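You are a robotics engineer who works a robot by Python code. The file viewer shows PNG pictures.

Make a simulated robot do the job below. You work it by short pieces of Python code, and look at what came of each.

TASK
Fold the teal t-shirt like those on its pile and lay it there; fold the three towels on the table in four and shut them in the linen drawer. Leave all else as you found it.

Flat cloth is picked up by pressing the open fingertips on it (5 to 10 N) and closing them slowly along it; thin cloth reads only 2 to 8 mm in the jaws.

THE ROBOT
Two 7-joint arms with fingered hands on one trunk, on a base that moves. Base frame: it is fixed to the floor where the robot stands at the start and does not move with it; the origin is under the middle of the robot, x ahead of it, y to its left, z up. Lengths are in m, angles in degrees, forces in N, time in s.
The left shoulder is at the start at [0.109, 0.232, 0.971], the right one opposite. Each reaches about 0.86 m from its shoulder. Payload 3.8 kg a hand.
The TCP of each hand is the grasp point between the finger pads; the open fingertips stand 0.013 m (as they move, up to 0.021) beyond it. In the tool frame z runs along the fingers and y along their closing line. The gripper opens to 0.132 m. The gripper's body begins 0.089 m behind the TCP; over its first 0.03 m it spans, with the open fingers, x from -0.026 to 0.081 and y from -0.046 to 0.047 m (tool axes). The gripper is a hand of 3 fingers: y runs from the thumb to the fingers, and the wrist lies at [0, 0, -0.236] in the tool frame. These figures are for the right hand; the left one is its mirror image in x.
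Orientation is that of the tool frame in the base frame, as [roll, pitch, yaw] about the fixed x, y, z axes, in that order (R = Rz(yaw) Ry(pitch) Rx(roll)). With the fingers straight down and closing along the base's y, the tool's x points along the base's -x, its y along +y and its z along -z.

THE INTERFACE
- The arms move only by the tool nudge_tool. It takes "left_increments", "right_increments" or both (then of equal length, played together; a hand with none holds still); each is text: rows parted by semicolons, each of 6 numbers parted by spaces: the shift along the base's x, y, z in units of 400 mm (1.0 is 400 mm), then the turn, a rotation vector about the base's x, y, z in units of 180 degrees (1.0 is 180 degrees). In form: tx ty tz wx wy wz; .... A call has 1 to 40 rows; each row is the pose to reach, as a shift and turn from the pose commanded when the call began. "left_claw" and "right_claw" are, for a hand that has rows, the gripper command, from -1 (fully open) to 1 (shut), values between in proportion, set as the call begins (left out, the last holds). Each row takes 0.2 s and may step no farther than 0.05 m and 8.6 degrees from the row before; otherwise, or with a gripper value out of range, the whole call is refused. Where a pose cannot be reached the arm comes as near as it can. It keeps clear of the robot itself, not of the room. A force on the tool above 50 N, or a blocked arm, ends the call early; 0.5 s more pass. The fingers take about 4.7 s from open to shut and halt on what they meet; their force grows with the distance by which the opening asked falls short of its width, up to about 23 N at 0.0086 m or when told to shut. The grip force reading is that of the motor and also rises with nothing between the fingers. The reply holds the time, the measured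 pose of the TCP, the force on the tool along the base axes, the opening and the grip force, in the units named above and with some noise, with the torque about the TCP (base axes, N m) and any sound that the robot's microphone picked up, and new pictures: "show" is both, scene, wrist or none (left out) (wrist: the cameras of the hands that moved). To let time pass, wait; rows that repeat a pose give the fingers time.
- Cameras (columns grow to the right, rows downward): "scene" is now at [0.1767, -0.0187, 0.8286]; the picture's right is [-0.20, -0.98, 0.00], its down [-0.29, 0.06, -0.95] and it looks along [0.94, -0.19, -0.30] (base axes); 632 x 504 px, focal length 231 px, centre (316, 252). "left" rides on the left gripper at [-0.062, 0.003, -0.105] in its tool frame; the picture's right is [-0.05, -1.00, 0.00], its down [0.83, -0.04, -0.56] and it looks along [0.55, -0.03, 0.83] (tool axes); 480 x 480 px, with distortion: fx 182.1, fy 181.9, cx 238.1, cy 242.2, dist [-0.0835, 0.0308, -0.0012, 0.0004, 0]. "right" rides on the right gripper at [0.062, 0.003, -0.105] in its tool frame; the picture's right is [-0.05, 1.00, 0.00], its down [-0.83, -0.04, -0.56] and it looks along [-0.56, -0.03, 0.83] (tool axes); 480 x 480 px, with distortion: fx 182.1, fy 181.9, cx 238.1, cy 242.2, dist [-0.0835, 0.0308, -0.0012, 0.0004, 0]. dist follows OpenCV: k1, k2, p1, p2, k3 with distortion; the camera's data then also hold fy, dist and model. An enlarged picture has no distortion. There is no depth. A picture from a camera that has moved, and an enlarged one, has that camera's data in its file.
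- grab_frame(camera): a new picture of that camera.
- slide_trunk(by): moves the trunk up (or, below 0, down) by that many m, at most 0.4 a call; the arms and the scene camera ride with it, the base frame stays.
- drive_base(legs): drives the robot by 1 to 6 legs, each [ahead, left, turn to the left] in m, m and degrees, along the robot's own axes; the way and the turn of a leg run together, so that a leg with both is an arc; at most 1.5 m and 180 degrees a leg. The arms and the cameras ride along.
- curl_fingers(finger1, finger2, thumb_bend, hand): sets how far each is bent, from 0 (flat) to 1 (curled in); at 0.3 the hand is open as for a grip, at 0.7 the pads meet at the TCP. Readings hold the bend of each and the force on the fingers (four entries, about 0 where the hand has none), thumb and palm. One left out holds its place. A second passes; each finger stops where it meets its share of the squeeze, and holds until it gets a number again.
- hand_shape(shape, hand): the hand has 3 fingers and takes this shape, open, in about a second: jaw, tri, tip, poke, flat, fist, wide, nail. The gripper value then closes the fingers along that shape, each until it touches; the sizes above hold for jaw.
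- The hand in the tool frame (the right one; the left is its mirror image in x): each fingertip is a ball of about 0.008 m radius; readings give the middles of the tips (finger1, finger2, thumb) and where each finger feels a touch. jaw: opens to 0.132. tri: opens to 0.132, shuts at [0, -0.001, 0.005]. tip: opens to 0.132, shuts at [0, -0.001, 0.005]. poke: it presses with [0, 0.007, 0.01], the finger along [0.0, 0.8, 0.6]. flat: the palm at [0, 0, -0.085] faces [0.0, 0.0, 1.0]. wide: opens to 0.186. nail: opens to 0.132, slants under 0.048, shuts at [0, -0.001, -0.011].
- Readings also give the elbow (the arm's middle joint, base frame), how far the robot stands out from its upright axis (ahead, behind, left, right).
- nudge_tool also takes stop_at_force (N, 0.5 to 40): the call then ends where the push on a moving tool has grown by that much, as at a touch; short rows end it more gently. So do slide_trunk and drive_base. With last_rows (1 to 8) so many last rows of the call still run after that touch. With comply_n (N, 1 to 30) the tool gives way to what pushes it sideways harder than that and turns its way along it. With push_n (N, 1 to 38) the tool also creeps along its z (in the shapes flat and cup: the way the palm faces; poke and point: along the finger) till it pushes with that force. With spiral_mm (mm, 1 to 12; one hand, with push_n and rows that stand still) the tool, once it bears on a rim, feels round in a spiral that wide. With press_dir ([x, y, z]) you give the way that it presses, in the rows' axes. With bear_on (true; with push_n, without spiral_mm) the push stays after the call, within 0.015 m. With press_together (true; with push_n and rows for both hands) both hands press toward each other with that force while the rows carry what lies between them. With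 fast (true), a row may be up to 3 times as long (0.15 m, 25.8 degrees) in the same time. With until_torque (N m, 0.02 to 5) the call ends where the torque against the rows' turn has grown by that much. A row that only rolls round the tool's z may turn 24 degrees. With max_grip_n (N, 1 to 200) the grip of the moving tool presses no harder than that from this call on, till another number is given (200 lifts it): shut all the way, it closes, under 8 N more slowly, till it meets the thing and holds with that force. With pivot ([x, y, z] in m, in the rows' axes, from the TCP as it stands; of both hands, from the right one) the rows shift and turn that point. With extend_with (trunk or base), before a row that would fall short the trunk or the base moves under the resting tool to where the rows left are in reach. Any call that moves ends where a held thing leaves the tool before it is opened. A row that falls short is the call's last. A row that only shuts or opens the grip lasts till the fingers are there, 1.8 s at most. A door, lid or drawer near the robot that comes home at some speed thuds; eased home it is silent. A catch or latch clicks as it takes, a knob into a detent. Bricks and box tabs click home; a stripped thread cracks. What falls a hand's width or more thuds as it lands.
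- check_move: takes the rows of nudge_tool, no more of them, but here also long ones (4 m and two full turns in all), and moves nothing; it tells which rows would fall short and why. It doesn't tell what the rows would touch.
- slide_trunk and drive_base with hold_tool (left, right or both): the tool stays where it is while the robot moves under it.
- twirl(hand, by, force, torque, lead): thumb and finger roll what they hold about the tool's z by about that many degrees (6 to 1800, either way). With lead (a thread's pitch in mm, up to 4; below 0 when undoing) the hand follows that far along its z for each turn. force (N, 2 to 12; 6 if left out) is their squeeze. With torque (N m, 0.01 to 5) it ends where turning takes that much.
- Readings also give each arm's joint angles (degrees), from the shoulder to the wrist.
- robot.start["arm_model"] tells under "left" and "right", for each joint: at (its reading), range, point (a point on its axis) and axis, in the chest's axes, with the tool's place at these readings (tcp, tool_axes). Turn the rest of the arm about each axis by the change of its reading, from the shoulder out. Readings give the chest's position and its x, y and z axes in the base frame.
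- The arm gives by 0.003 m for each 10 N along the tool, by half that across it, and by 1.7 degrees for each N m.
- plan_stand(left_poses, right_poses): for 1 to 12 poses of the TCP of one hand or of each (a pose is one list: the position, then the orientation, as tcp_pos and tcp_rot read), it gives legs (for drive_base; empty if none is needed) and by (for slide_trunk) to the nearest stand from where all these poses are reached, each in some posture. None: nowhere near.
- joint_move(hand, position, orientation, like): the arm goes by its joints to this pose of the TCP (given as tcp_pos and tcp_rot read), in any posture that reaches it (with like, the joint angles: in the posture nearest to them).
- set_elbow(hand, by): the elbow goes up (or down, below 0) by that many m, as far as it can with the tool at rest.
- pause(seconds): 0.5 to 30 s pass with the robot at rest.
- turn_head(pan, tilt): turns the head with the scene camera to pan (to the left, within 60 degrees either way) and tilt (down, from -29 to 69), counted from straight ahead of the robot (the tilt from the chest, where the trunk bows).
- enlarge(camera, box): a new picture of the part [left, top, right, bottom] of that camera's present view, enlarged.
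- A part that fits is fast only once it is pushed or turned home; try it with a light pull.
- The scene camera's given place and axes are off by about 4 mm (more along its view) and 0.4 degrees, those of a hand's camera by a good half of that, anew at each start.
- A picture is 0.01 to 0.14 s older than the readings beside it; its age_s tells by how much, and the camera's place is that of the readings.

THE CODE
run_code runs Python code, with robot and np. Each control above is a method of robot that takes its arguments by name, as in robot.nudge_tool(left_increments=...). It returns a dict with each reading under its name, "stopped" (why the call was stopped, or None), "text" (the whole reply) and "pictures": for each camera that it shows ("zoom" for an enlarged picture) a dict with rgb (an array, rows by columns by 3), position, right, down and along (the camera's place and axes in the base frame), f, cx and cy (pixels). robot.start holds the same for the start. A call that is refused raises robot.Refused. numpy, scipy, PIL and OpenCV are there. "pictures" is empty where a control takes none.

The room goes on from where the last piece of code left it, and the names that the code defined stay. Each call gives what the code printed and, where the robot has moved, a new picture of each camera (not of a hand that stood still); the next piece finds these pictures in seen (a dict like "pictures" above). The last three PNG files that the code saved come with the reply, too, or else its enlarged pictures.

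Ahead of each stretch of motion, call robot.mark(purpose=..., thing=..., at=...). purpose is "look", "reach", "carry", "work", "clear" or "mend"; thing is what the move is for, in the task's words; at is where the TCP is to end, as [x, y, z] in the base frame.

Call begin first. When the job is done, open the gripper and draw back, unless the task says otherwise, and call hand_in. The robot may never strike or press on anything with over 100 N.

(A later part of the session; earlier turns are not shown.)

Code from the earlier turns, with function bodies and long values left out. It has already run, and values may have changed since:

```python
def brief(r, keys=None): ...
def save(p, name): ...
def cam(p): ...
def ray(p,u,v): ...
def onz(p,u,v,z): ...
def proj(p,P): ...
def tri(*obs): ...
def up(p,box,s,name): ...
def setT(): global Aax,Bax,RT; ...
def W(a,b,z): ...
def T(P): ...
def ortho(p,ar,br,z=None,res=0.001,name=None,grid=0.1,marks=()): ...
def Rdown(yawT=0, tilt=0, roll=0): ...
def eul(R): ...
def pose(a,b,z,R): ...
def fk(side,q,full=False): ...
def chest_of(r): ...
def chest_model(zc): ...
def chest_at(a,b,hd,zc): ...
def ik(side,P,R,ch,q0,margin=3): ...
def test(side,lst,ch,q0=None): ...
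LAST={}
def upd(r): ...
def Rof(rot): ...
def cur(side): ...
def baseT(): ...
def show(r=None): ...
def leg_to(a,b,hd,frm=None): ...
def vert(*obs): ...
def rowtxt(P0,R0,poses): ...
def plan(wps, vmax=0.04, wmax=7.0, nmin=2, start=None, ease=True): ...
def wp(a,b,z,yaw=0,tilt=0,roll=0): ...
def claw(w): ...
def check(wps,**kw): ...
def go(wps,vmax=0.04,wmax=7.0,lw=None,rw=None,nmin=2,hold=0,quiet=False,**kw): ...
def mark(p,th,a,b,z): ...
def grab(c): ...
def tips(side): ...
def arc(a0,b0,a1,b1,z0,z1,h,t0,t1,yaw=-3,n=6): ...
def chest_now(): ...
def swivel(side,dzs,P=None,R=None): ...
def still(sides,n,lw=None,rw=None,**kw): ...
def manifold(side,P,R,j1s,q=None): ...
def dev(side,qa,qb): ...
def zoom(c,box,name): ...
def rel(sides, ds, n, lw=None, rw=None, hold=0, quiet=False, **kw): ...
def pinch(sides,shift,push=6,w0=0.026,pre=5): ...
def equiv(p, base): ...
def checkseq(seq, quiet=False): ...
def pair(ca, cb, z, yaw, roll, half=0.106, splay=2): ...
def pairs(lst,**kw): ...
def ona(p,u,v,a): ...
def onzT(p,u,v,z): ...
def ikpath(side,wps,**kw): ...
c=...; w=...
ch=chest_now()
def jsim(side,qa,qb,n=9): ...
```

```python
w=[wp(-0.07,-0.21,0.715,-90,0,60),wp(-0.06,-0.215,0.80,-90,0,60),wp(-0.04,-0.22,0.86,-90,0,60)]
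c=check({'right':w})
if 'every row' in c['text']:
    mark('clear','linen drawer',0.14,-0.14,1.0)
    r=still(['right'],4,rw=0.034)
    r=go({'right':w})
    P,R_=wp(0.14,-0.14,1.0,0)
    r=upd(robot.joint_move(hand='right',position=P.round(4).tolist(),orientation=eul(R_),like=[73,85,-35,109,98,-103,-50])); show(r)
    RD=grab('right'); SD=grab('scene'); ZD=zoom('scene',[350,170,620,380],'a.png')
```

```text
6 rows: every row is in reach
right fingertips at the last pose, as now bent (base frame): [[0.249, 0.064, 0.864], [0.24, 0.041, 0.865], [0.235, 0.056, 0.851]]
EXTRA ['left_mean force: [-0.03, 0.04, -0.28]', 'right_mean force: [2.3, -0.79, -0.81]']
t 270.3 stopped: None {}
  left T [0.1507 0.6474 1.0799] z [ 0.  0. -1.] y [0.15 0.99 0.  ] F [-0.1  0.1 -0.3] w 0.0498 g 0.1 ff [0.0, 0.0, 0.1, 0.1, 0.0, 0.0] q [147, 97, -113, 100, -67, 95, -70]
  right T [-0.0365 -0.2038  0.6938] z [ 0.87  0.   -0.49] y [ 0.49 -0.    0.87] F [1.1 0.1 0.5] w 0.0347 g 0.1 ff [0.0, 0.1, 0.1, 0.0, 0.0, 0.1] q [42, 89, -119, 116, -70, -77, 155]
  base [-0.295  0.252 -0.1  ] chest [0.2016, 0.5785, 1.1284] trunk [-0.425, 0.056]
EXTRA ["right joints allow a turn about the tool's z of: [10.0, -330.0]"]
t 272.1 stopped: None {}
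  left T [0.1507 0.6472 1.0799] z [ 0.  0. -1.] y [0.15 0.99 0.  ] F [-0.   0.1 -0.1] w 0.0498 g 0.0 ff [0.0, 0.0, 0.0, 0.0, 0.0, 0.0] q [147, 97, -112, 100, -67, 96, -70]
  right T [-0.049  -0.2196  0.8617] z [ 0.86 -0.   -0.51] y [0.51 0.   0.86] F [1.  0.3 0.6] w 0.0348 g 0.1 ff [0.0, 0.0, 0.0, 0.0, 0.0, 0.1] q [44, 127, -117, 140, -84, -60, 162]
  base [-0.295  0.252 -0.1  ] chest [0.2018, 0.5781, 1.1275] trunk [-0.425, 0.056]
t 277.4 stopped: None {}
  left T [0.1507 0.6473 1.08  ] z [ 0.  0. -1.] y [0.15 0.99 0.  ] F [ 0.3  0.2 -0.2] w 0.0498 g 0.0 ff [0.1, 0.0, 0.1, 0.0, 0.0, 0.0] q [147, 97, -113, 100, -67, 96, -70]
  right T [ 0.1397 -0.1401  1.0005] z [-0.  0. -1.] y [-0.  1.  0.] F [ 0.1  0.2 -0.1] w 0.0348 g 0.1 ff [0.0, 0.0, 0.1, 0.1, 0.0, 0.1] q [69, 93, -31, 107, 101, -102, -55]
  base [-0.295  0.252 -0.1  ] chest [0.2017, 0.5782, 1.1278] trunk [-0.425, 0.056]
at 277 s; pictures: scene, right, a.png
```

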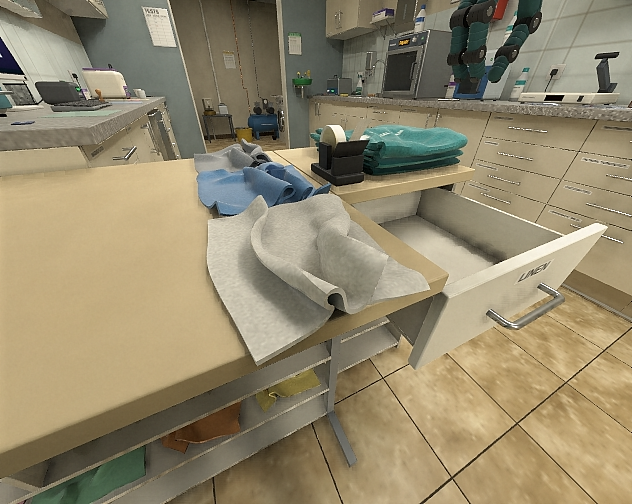

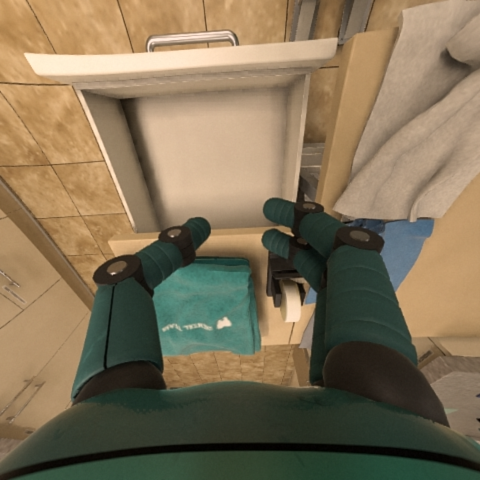

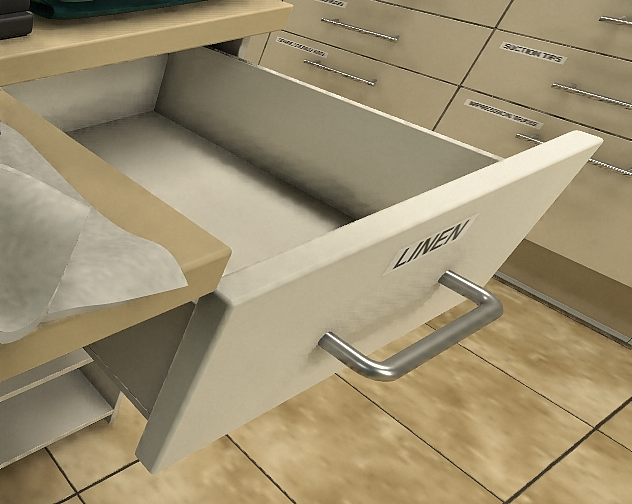

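```python
def line_bz(*obs):
    # a line along table axis a seen in several pictures -> (b,z)
    A=np.zeros((2,2));bb=np.zeros(2)
    for p,u,v in obs:
        o,d=ray(p,u,v); o=T(o)[1:]; d=(RT.T@d)[1:]; d/=np.linalg.norm(d); M=np.eye(2)-np.outer(d,d);A+=M;bb+=M@o
    return np.linalg.solve(A,bb).round(3)
print('floor right',line_bz((ZD,250,162),(RD,140,170)),'wall top right',line_bz((ZD,400,124),(RD,104,155)))
print('front top corner',T(tri((ZD,600,137),(RD,24,54))[0]),T(tri((ZD,228,300),(RD,337,39))[0]))
zf=line_bz((ZD,250,162),(RD,140,170))[1]
for u,v in ((121,99),(290,87),(283,195)): print(onzT(RD,u,v,zf).round(3))
print('back',onzT(ZD,155,110,zf).round(3))
ortho(RD,(-0.08,0.45),(-0.45,0.05),z=zf,res=0.001,grid=0.05,name='a.png'); ortho(SD,(-0.08,0.5),(-0.05,0.35),z=0.825,res=0.0007,grid=0.05,name='b.png');
```

```text
floor right [-0.385  0.641] wall top right [-0.389  0.745]
front top corner [-0.00455672 -0.40063137  0.78651196] [-0.00489014 -0.0069495   0.78416979]
[ 0.016 -0.378  0.641]
[ 0.016 -0.029  0.641]
[ 0.243 -0.026  0.641]
back [ 0.386 -0.388  0.641]
at 277 s; pictures: a.png, b.png
```

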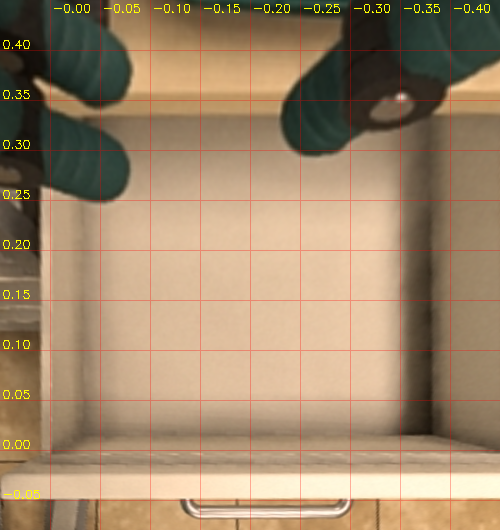

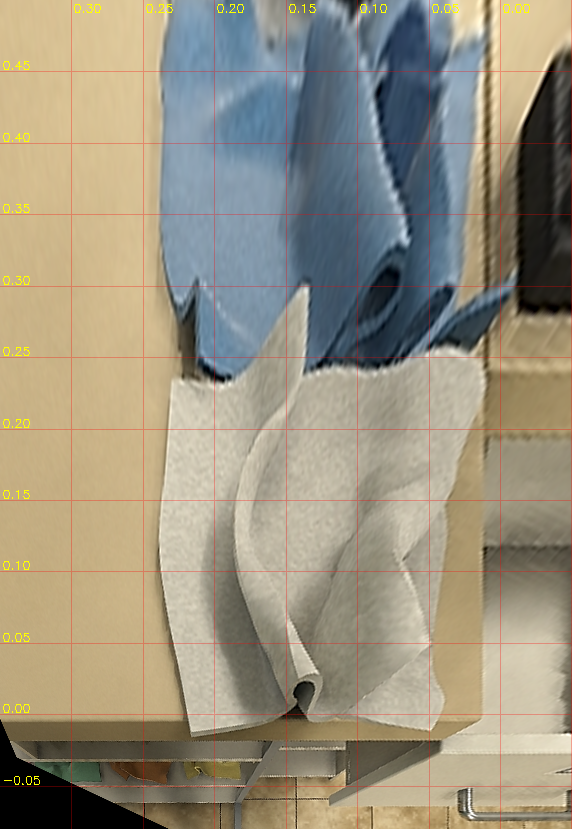

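```python
wps={'left':[wp(0.08,0.40,0.99,-3,0),wp(0.025,0.20,0.91,0,0),wp(0.022,0.193,0.87,0,0)],'right':[wp(0.19,0.05,0.99,0,0),wp(0.21,0.19,0.91,0,0),wp(0.21,0.203,0.87,0,0)]}
c=check(wps)
w2=pairs([(0.116,0.198,0.835,0,0),(0.13,0.22,0.95,0,0),(0.17,0.27,1.08,-15,5),(0.22,0.34,1.18,-55,20),(0.27,0.38,1.23,-90,35)],half=0.094,splay=0)
c=check({s:wps[s]+w2[s] for s in wps},vmax=0.045,wmax=8)
```

```text
16 rows: every row is in reach
left fingertips at the last pose, as now bent (base frame): [[0.475, 0.441, 0.865], [0.453, 0.45, 0.865], [0.439, 0.383, 0.866]]
right fingertips at the last pose, as now bent (base frame): [[0.629, 0.383, 0.864], [0.651, 0.374, 0.864], [0.621, 0.33, 0.866]]
34 rows: every row is in reach
left fingertips at the last pose, as now bent (base frame): [[0.809, 0.564, 1.245], [0.817, 0.586, 1.245], [0.761, 0.596, 1.207]]
right fingertips at the last pose, as now bent (base frame): [[0.743, 0.413, 1.24], [0.734, 0.391, 1.24], [0.699, 0.418, 1.211]]
at 277 s; pictures: scene
```

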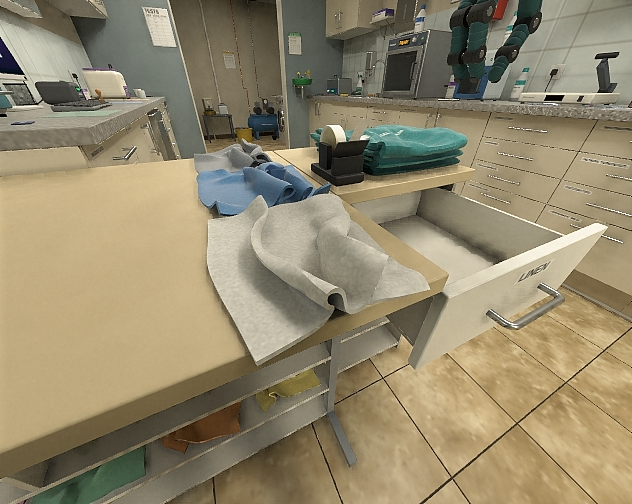

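```python
wps={'left':[wp(0.07,0.40,0.99,-3,2),wp(0.025,0.205,0.91,0,3),wp(0.022,0.194,0.875,0,3)],'right':[wp(0.19,0.05,0.99,0,-2),wp(0.21,0.19,0.91,0,-3),wp(0.21,0.203,0.875,0,-3)]}
c=check(wps)
if 'every row' in c['text']:
    mark('reach','white towel',0.21,0.203,0.875)
    r=go(wps,lw=0.026,rw=0.026)
    ortho(grab('right'),(0.1,0.32),(0.08,0.32),z=0.825,res=0.0004,grid=0.05,name='a.png',marks=[t[:2] for t in tips('right')]);ortho(grab('left'),(-0.06,0.16),(0.08,0.32),z=0.825,res=0.0004,grid=0.05,name='b.png',marks=[t[:2] for t in tips('left')])
```

```text
15 rows: every row is in reach
left fingertips at the last pose, as now bent (base frame): [[0.476, 0.442, 0.871], [0.453, 0.451, 0.869], [0.44, 0.384, 0.871]]
right fingertips at the last pose, as now bent (base frame): [[0.629, 0.383, 0.87], [0.651, 0.374, 0.869], [0.621, 0.33, 0.871]]
EXTRA ["left joints allow a turn about the tool's z of: [190.0, -200.0]", "right joints allow a turn about the tool's z of: [190.0, -150.0]"]
t 280.8 stopped: None {}
  left T [0.0217 0.1937 0.875 ] z [ 0.05 -0.   -1.  ] y [ 0.  1. -0.] F [ 0.2 -0.   0. ] w 0.0258 g 0.1 ff [0.0, 0.1, 0.1, 0.1, 0.1, 0.1] q [139, 24, -108, 116, -76, 52, 21]
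  right T [0.2102 0.2032 0.8746] z [-0.05 -0.   -1.  ] y [ 0.01  1.   -0.  ] F [0.3 0.1 0.2] w 0.0267 g 0.1 ff [0.0, 0.0, 0.1, 0.0, 0.0, 0.1] q [98, 40, -68, 88, 87, -93, -21]
  base [-0.295  0.252 -0.1  ] chest [0.2015, 0.5782, 1.1292] trunk [-0.425, 0.056]
at 281 s; pictures: scene, right, left, a.png, b.png
```

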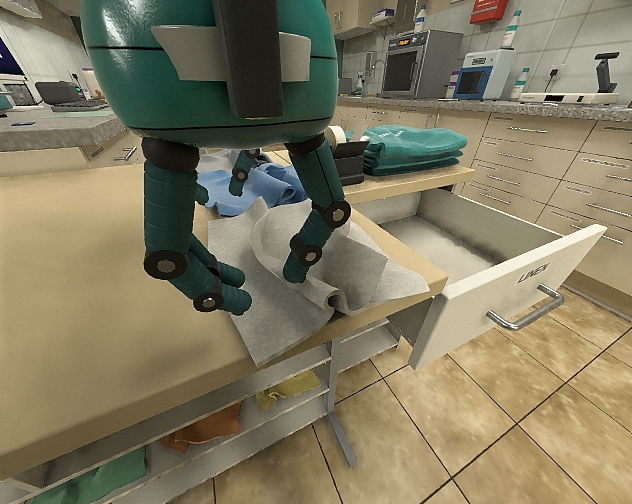

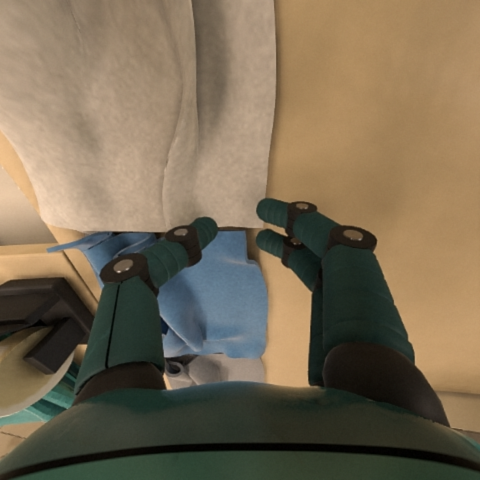

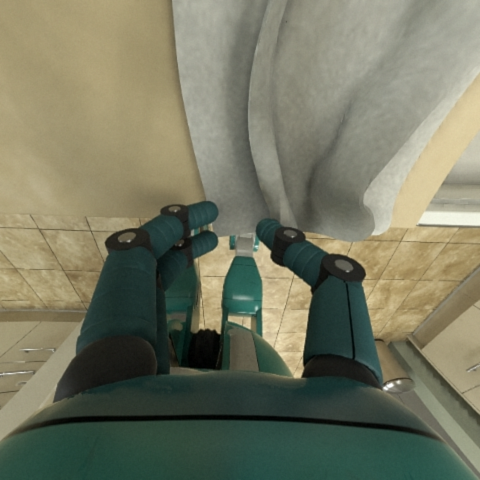

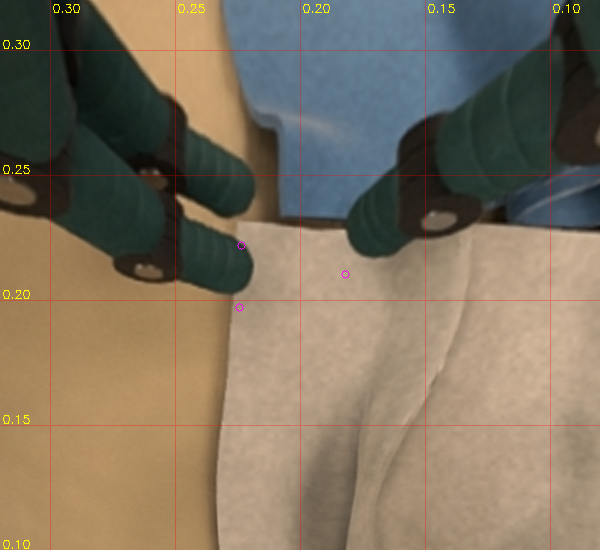

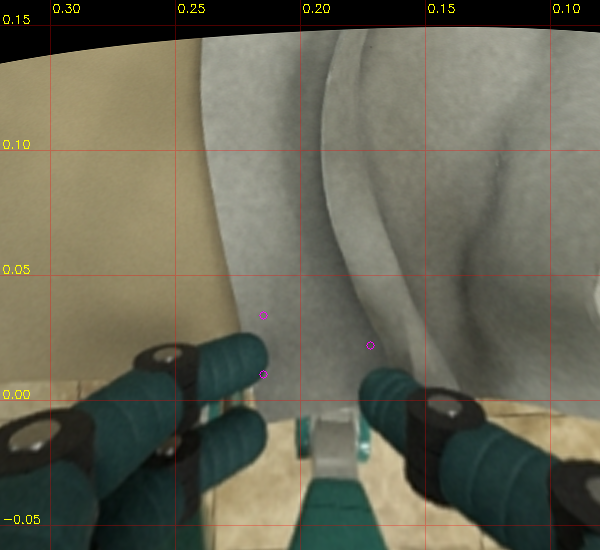

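```python
mark('reach','white towel',0.208,0.197,0.84)
r=go({'left':[wp(0.024,0.192,0.841,0,3)],'right':[wp(0.208,0.197,0.841,0,-3)]},vmax=0.015,lw=0.03,rw=0.03,quiet=True)
mark('work','white towel',0.215,0.21,0.92)
r=pinch(['left','right'],{},w0=0.03)
r=go({'left':[wp(0.027,0.195,0.87,0,3),wp(0.033,0.205,0.92,0,3)],'right':[wp(0.21,0.2,0.87,0,-3),wp(0.217,0.21,0.92,0,-3)]},vmax=0.025)
```

```text
EXTRA ["left joints allow a turn about the tool's z of: [190.0, -220.0]", "right joints allow a turn about the tool's z of: [190.0, -150.0]"]
EXTRA ['left_mean force: [0.33, -0.19, 3.12]', 'right_mean force: [0.54, 0.19, 2.61]']
EXTRA ['left_mean force: [0.61, 0.3, 4.76]', 'right_mean force: [0.38, 0.44, 5.47]']
t 287.1 stopped: None {}
  left T [0.024  0.1928 0.8368] z [ 0.05 -0.   -1.  ] y [ 0.  1. -0.] F [0.8 0.5 5.5] w 0.0 g 23.4 ff [0.1, 0.0, 0.0, 0.0, 0.0, 0.0] q [136, 21, -112, 115, -81, 48, 24]
  right T [0.2074 0.198  0.8333] z [-0.05  0.   -1.  ] y [-0.  1.  0.] F [0.4 0.7 5.9] w 0.0 g 23.1 ff [0.0, 0.0, 0.0, 0.0, 0.1, 0.1] q [94, 39, -70, 88, 84, -89, -22]
  base [-0.295  0.252 -0.1  ] chest [0.2009, 0.5789, 1.1293] trunk [-0.425, 0.056]
EXTRA ["left joints allow a turn about the tool's z of: [190.0, -190.0]", "right joints allow a turn about the tool's z of: [190.0, -150.0]"]
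t 288.9 stopped: None {}
  left T [0.0337 0.205  0.9178] z [ 0.05 -0.   -1.  ] y [ 0.  1. -0.] F [ 0.3  0.1 -0.3] w 0.0 g 22.5 ff [0.1, 0.1, 0.1, 0.0, 0.1, 0.0] q [141, 30, -105, 117, -71, 56, 15]
  right T [0.2165 0.2087 0.9153] z [-0.05 -0.   -1.  ] y [-0.  1. -0.] F [0.1 0.2 0.2] w 0.0 g 23.0 ff [0.0, 0.1, 0.0, 0.0, 0.0, 0.0] q [101, 39, -65, 86, 89, -97, -22]
  base [-0.295  0.252 -0.1  ] chest [0.2013, 0.5785, 1.1292] trunk [-0.425, 0.056]
at 289 s; pictures: scene, right, left
```

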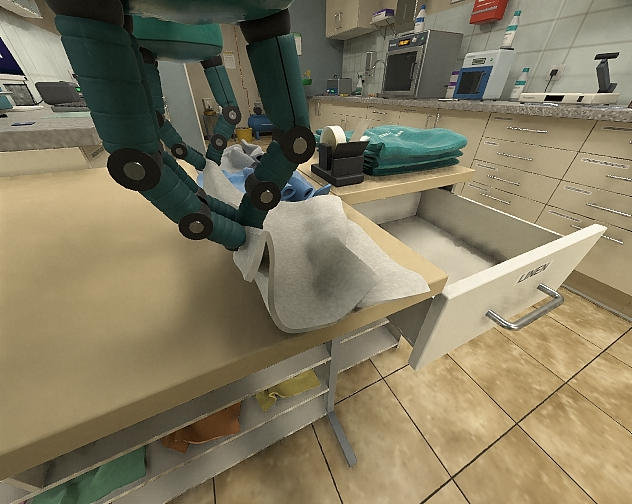

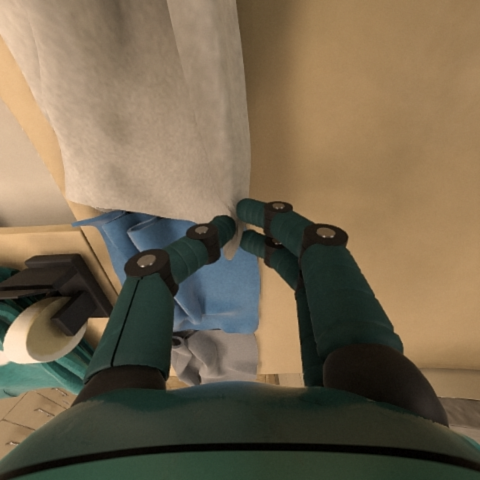

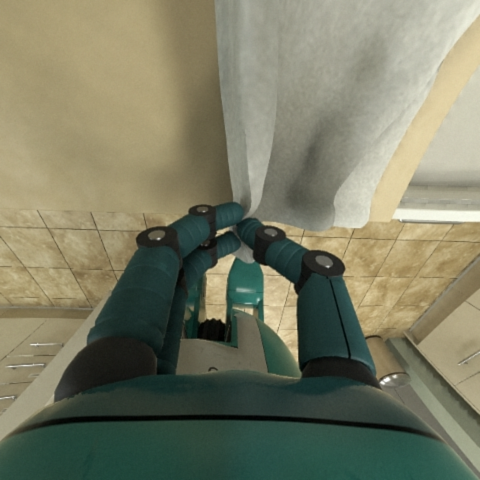

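```python
HT=0.093
wps=pairs([(0.125,0.215,1.02,0,0),(0.135,0.25,1.12,-10,5),(0.19,0.33,1.20,-50,14),(0.245,0.39,1.235,-90,22)],half=HT,splay=3)
c=check(wps,vmax=0.03,wmax=6)
if 'every row' in c['text']:
    mark('work','white towel',0.245,0.297,1.235)
    r=go(wps,vmax=0.03,wmax=6,hold=3)
    r=upd(robot.turn_head(pan=15,tilt=15))
```

```text
22 rows: every row is in reach
left fingertips at the last pose, as now bent (base frame): [[0.765, 0.59, 1.232], [0.775, 0.612, 1.23], [0.758, 0.606, 1.228]]
right fingertips at the last pose, as now bent (base frame): [[0.711, 0.438, 1.234], [0.703, 0.416, 1.233], [0.692, 0.433, 1.228]]
EXTRA ['left_mean force: [0.06, -0.35, 0.12]', 'right_mean force: [0.5, 0.33, -0.21]', "left joints allow a turn about the tool's z of: [40.0, -310.0]", "right joints allow a turn about the tool's z of: [110.0, -230.0]"]
t 294.0 stopped: None {}
  left T [0.2454 0.4833 1.2349] z [ 0.38 -0.05 -0.92] y [0.92 0.   0.38] F [ 0.1 -0.4 -0.1] w 0.0 g 23.7 ff [0.0, 0.0, 0.0, 0.0, 0.0, 0.0] q [138, 74, -77, 88, -75, 98, -134]
  right T [0.2454 0.2971 1.2348] z [ 0.37  0.06 -0.93] y [0.93 0.   0.38] F [ 0.3  0.3 -0.2] w 0.0 g 23.5 ff [0.1, 0.0, 0.1, 0.0, 0.0, 0.1] q [142, 33, -72, 64, 99, -99, 64]
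  base [-0.295  0.252 -0.1  ] chest [0.2014, 0.5787, 1.1289] trunk [-0.425, 0.056]
at 296 s; pictures: scene, right, left
```

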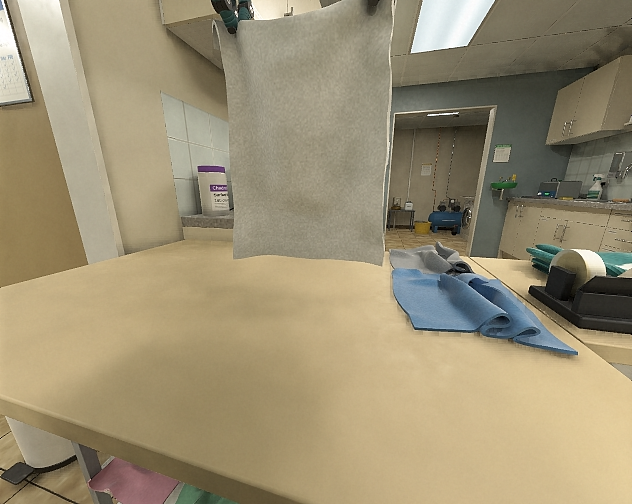

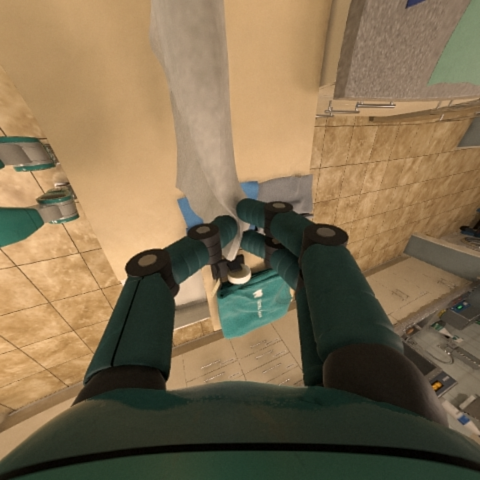

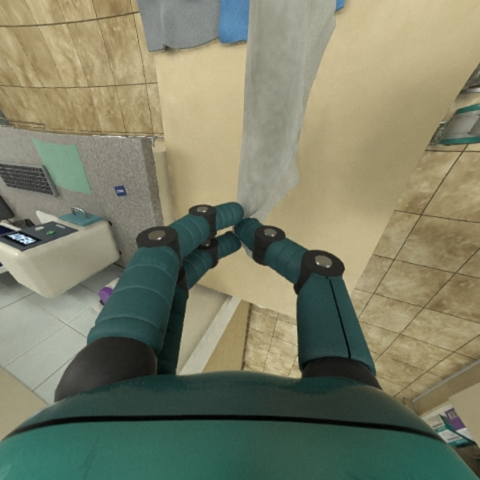

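```python
S=seen['scene'];Lp=seen['left'];Rp=seen['right']
for n,obs in dict(L=((S,233,259),(Lp,298,180)),R=((S,383,265),(Rp,177,187))).items():
    X,e=tri(*obs); print(n,T(X).round(3),e)
Zs=zoom('scene',[190,0,430,280],'a.png')
```

```text
L [0.235 0.509 0.899] [0.0043, 0.0043]
R [0.228 0.265 0.911] [0.0008, 0.0008]
at 297 s; pictures: a.png
```

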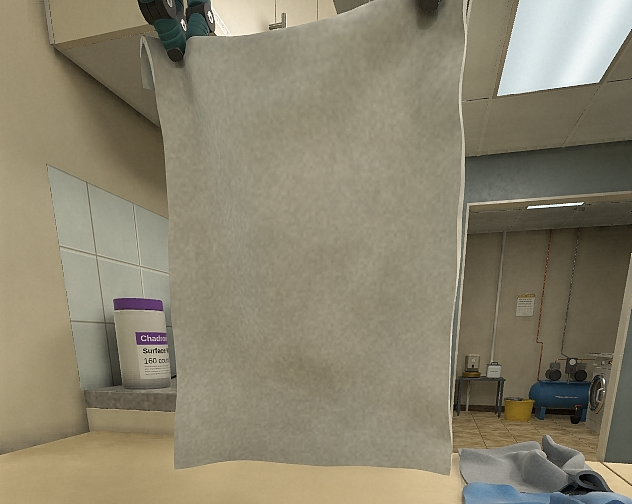

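```python
CB=0.39
wps=pairs([(0.29,CB,1.175,-90,22),(0.275,CB,1.148,-90,22),(0.225,CB,1.115,-90,18),(0.16,CB,1.055,-90,10),(0.095,CB,0.99,-90,0)],half=HT,splay=3)
c=check(wps,vmax=0.022,wmax=5)
if 'every row' in c['text']:
    mark('work','white towel',0.095,CB-HT,0.99)
    r=go(wps,vmax=0.022,wmax=5)
    ortho(grab('right'),(0.0,0.36),(0.2,0.58),z=0.823,res=0.0007,grid=0.05,name='a.png');ortho(grab('left'),(0.0,0.36),(0.2,0.58),z=0.823,res=0.0007,grid=0.05,name='b.png')
```

```text
16 rows: every row is in reach
left fingertips at the last pose, as now bent (base frame): [[0.624, 0.645, 0.985], [0.632, 0.668, 0.983], [0.617, 0.661, 0.986]]
right fingertips at the last pose, as now bent (base frame): [[0.57, 0.494, 0.985], [0.561, 0.471, 0.985], [0.55, 0.488, 0.987]]
EXTRA ["left joints allow a turn about the tool's z of: [50.0, -290.0]", "right joints allow a turn about the tool's z of: [80.0, -260.0]"]
t 301.1 stopped: None {}
  left T [0.0944 0.4826 0.9894] z [-0.01 -0.05 -1.  ] y [ 1.    0.   -0.01] F [-0.1 -0.  -0.1] w 0.0 g 23.0 ff [0.1, 0.0, 0.0, 0.1, 0.0, 0.1] q [119, 88, -85, 127, -70, 82, -116]
  right T [0.0944 0.2969 0.9908] z [ 0.    0.05 -1.  ] y [ 1. -0. -0.] F [0.4 0.3 0.1] w 0.0 g 22.8 ff [0.0, 0.0, 0.0, 0.0, 0.0, 0.0] q [121, 38, -75, 105, 105, -86, 94]
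  base [-0.295  0.252 -0.1  ] chest [0.2016, 0.5786, 1.1285] trunk [-0.425, 0.056]
at 301 s; pictures: scene, right, left, a.png, b.png
```

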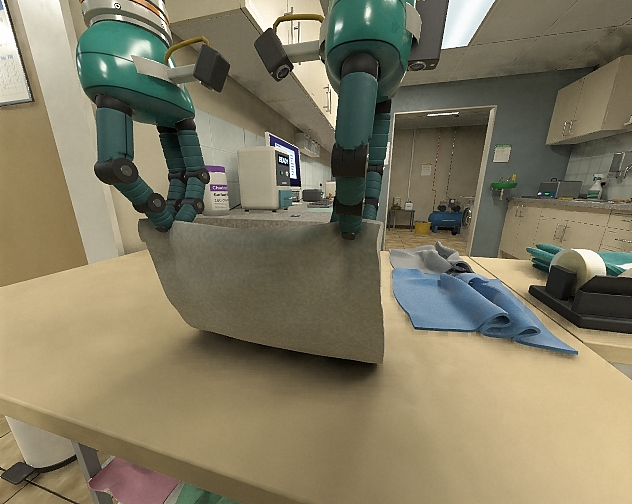

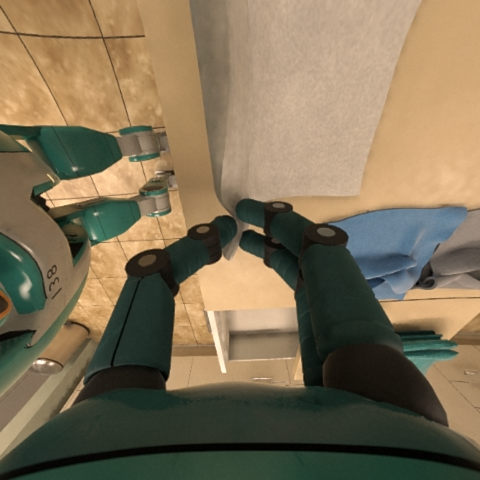

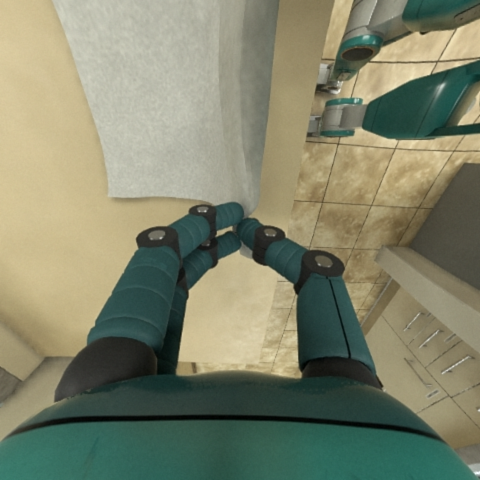

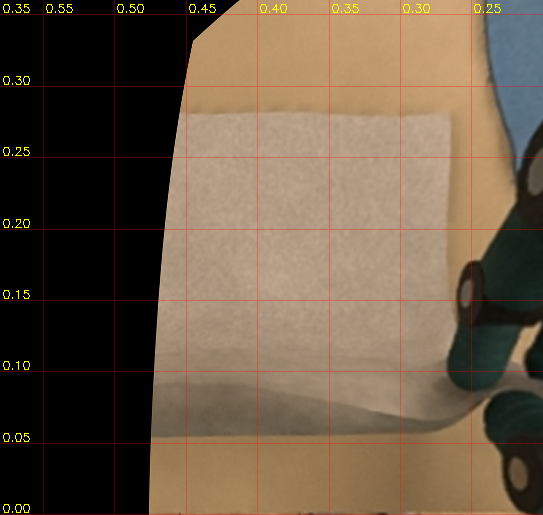

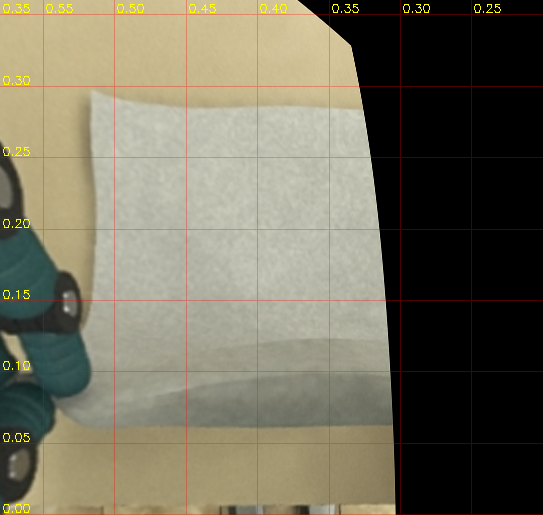

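```python
CB2=0.384
wps=pairs([(0.14,0.388,0.96,-90,0),(0.20,CB2,0.90,-90,0),(0.238,CB2,0.846,-90,0)],half=HT,splay=3)
c=check(wps,vmax=0.022)
if 'every row' in c['text']:
    mark('work','white towel',0.238,CB2-HT,0.846)
    r=go(wps,vmax=0.022)
    ortho(grab('right'),(0.05,0.36),(0.2,0.58),z=0.828,res=0.0005,grid=0.05,name='a.png');ortho(grab('left'),(0.05,0.36),(0.2,0.58),z=0.828,res=0.0005,grid=0.05,name='b.png')
```

```text
10 rows: every row is in reach
left fingertips at the last pose, as now bent (base frame): [[0.756, 0.588, 0.842], [0.764, 0.61, 0.84], [0.749, 0.603, 0.842]]
right fingertips at the last pose, as now bent (base frame): [[0.701, 0.436, 0.841], [0.693, 0.413, 0.84], [0.682, 0.43, 0.841]]
EXTRA ["left joints allow a turn about the tool's z of: [40.0, -320.0]", "right joints allow a turn about the tool's z of: [100.0, -230.0]"]
t 304.2 stopped: None {}
  left T [0.2378 0.4772 0.8477] z [ 0.   -0.05 -1.  ] y [ 1.   -0.01  0.  ] F [0.6 0.1 2.5] w 0.0 g 22.9 ff [0.0, 0.0, 0.0, 0.0, 0.0, 0.0] q [104, 66, -92, 94, -81, 69, -132]
  right T [0.2381 0.2913 0.8463] z [-0.    0.05 -1.  ] y [ 1. -0. -0.] F [-0.1  0.5  2.8] w 0.0 g 23.4 ff [0.1, 0.1, 0.0, 0.0, 0.1, 0.0] q [107, 27, -84, 72, 94, -78, 67]
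  base [-0.295  0.252 -0.1  ] chest [0.201, 0.5787, 1.129] trunk [-0.425, 0.056]
at 304 s; pictures: scene, right, left, a.png, b.png
```

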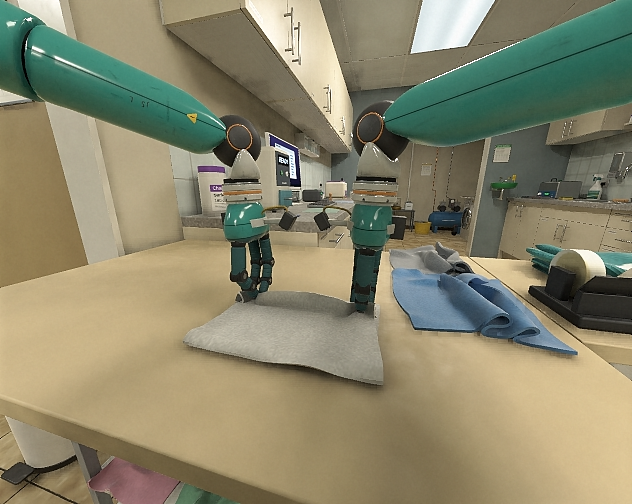

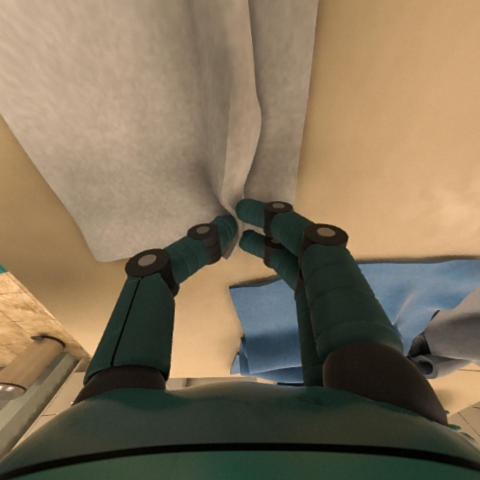

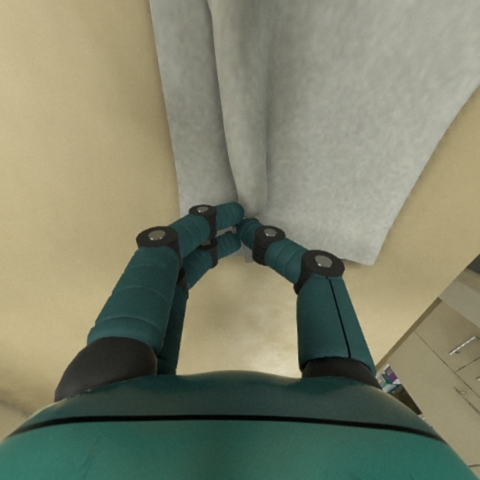

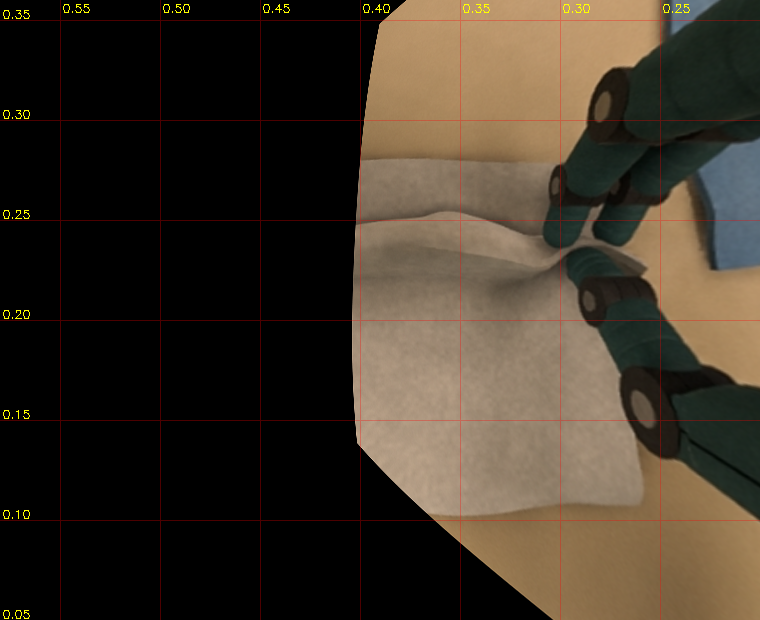

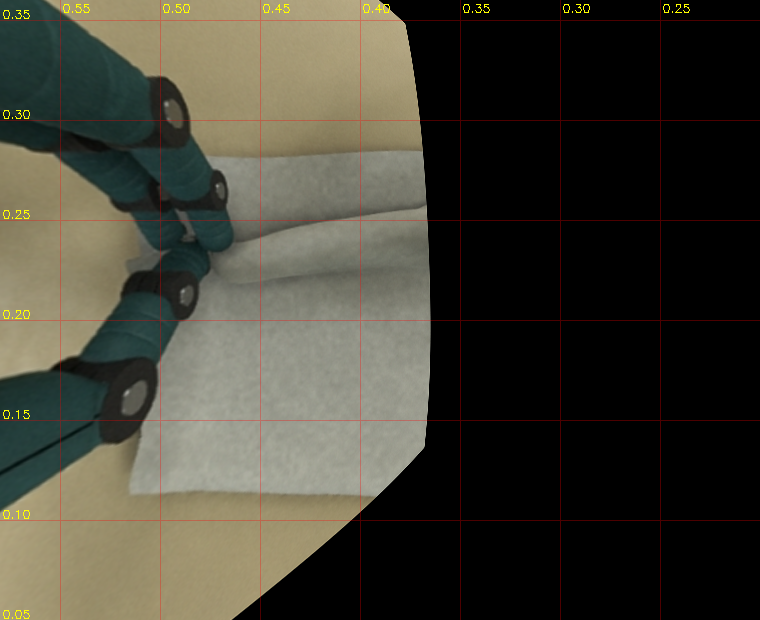

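```python
mark('clear','white towel',0.25,CB2-HT,0.93)
r=rel(['left','right'],{'left':(0.016,0,-0.001),'right':(0.016,0,-0.001)},6,hold=1,lw=0.034,rw=0.034)
r=go({'left':[wp(0.254,0.478,0.88,-90,3),wp(0.22,0.53,0.98,-80,0)],'right':[wp(0.254,0.291,0.88,-90,-3),wp(0.225,0.33,0.95,-65,0)]},quiet=True)
ortho(grab('right'),(0.05,0.36),(0.2,0.58),z=0.83,res=0.0005,grid=0.05,name='a.png');ortho(grab('left'),(0.05,0.36),(0.2,0.58),z=0.83,res=0.0005,grid=0.05,name='b.png');Zs=zoom('scene',[170,250,410,410],'c.png')
```

```text
t 305.8 stopped: None {}
  left T [0.2535 0.4771 0.8454] z [ 0.   -0.05 -1.  ] y [ 1.   -0.01  0.  ] F [-0.2 -0.2  0.3] w 0.0354 g 0.1 ff [0.0, 0.0, 0.0, 0.0, 0.1, 0.0] q [104, 64, -92, 90, -80, 70, -134]
  right T [0.2547 0.2912 0.8443] z [ 0.    0.05 -1.  ] y [ 1. -0. -0.] F [0.  0.2 0.3] w 0.0347 g 0.1 ff [0.0, 0.0, 0.0, 0.1, 0.0, 0.0] q [107, 26, -83, 67, 94, -78, 63]
  base [-0.295  0.252 -0.1  ] chest [0.2015, 0.5787, 1.1288] trunk [-0.425, 0.056]
EXTRA ["left joints allow a turn about the tool's z of: [40.0, -300.0]", "right joints allow a turn about the tool's z of: [130.0, -210.0]"]
at 308 s; pictures: scene, right, left, a.png, b.png, c.png
```

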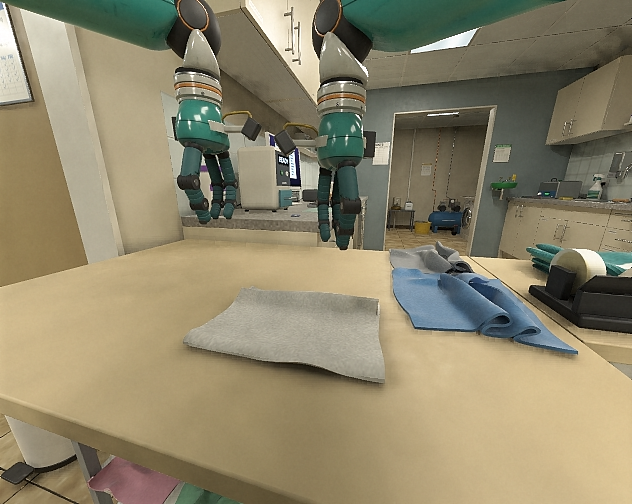

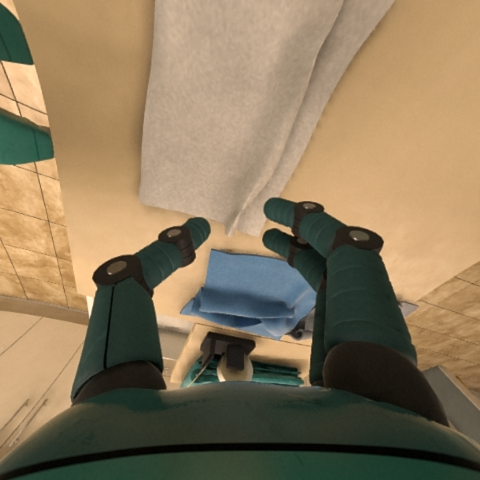

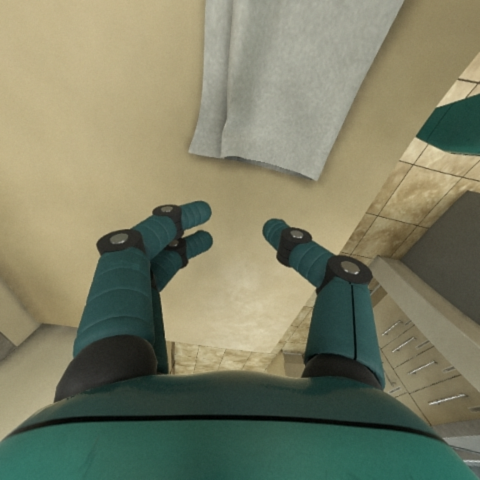

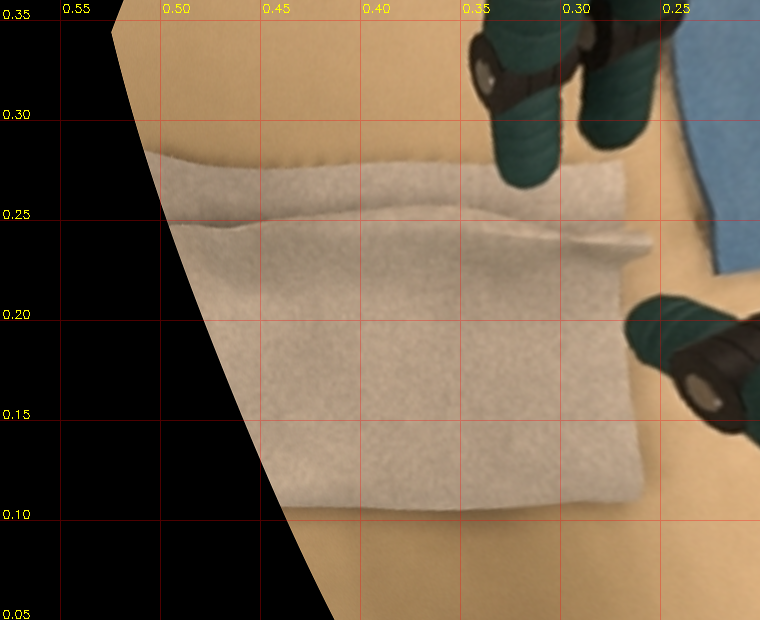

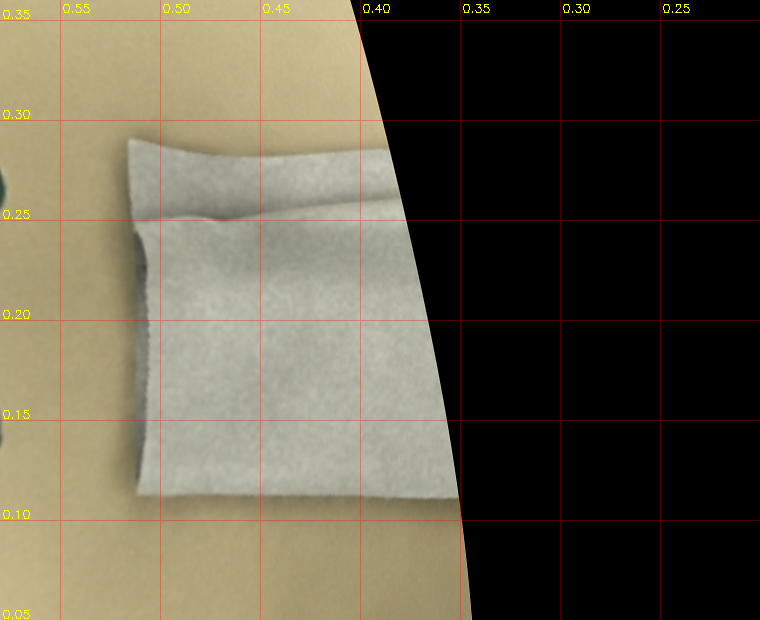

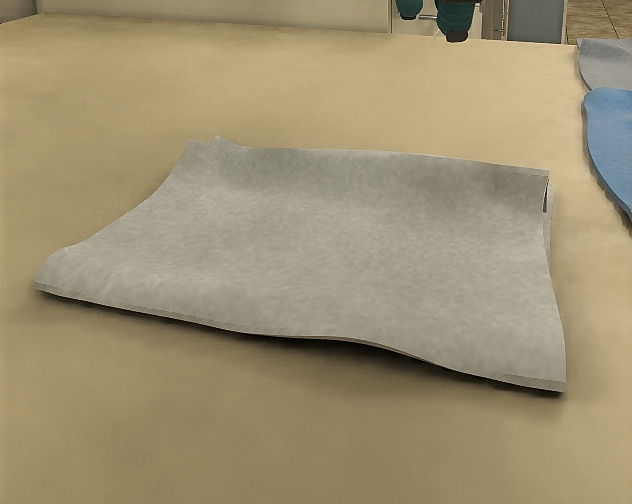

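```python
Zr=zoom('right',[200,160,300,260],'a.png'); Zl=zoom('left',[180,100,280,200],'b.png'); Zs=zoom('scene',[340,280,400,340],'c.png')
```

```text
at 308 s; pictures: a.png, b.png, c.png
```

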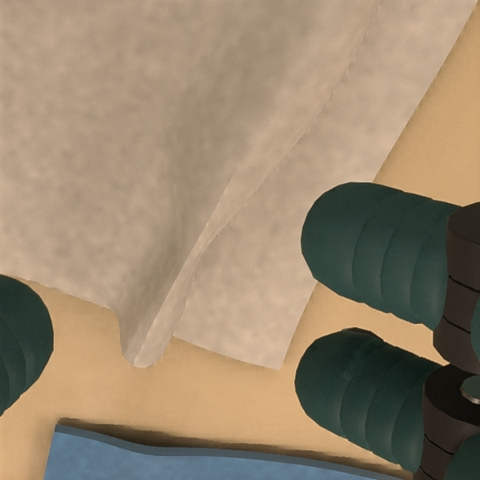

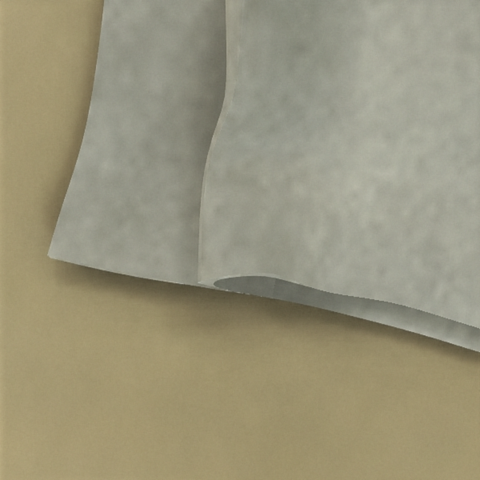

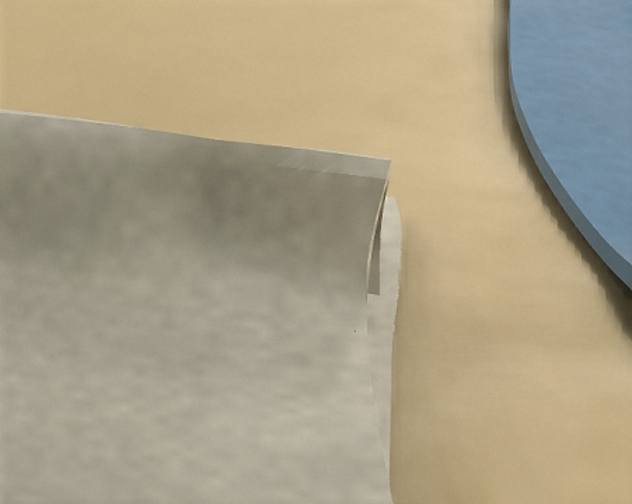

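```python
wps={'left':[wp(0.19,0.59,1.0,-45,0),wp(0.17,0.62,1.02,0,0)],'right':[wp(0.195,0.375,0.92,-25,0),wp(0.182,0.388,0.86,0,0)]}
c=check(wps)
if 'every row' in c['text']:
    mark('reach','white towel',0.182,0.388,0.86)
    r=go(wps,rw=0.05,lw=0.045)
    ortho(grab('right'),(0.05,0.36),(0.2,0.58),z=0.83,res=0.0005,grid=0.05,name='a.png',marks=[t[:2] for t in tips('right')])
```

```text
13 rows: every row is in reach
left fingertips at the last pose, as now bent (base frame): [[0.766, 0.776, 1.015], [0.744, 0.785, 1.015], [0.736, 0.732, 1.016]]
right fingertips at the last pose, as now bent (base frame): [[0.671, 0.567, 0.855], [0.693, 0.557, 0.855], [0.663, 0.513, 0.857]]
EXTRA ["left joints allow a turn about the tool's z of: [110.0, -230.0]", "right joints allow a turn about the tool's z of: [190.0, -150.0]"]
t 310.8 stopped: None {}
  left T [0.1708 0.62   1.0198] z [ 0.   -0.01 -1.  ] y [ 0.    1.   -0.01] F [-0.3  0.1  0.3] w 0.0449 g 0.0 ff [0.1, 0.1, 0.0, 0.0, 0.1, 0.1] q [123, 94, -94, 103, -71, 90, -56]
  right T [0.1827 0.388  0.8603] z [-0.01 -0.   -1.  ] y [ 0.  1. -0.] F [0.4 0.1 0.1] w 0.0493 g 0.0 ff [0.1, 0.0, 0.0, 0.0, 0.0, 0.0] q [112, 12, -82, 66, 93, -83, -14]
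  base [-0.295  0.252 -0.1  ] chest [0.2019, 0.5783, 1.1276] trunk [-0.425, 0.056]
at 311 s; pictures: scene, right, left, a.png
```

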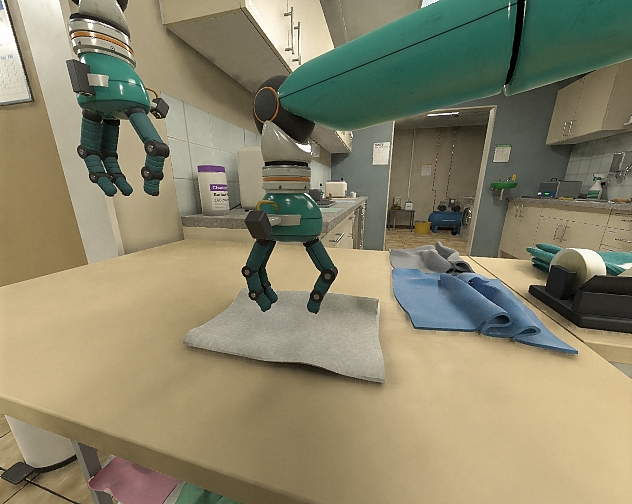

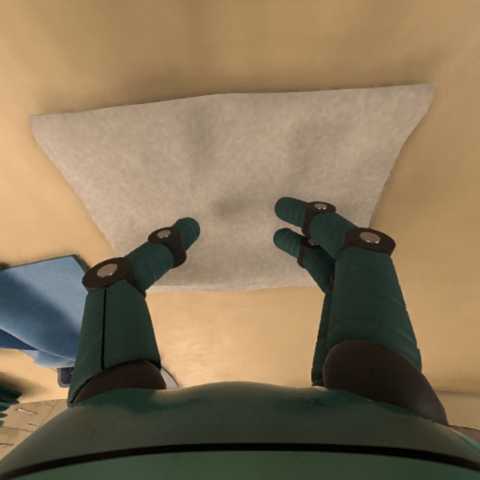

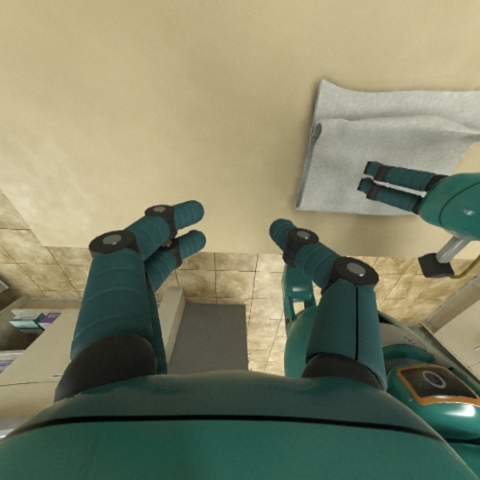

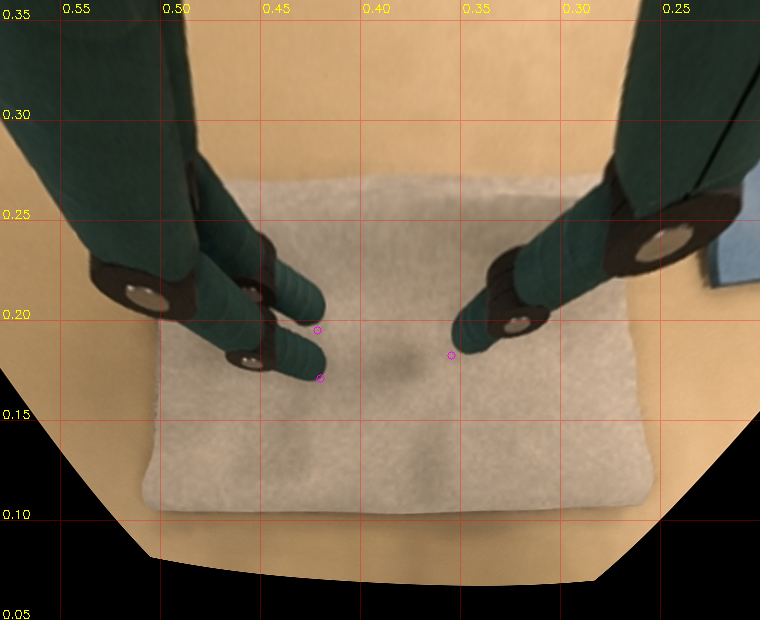

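```python
print(T(cur('right')[0]) if isinstance(cur('right'),tuple) else cur('right'))
print(baseT())
ps=grab('scene'); pr=grab('right'); pl=grab('left')
from PIL import Image
Image.fromarray(ps['rgb']).save('s.png'); Image.fromarray(pr['rgb']).save('r.png'); Image.fromarray(pl['rgb']).save('l.png')
```

```text
[0.1827174  0.38802114 0.8603    ]
(np.float64(-0.2953900006169112), np.float64(0.2522072709807178), np.float64(-0.10000000000000142))
at 311 s; pictures: s.png, r.png, l.png
```

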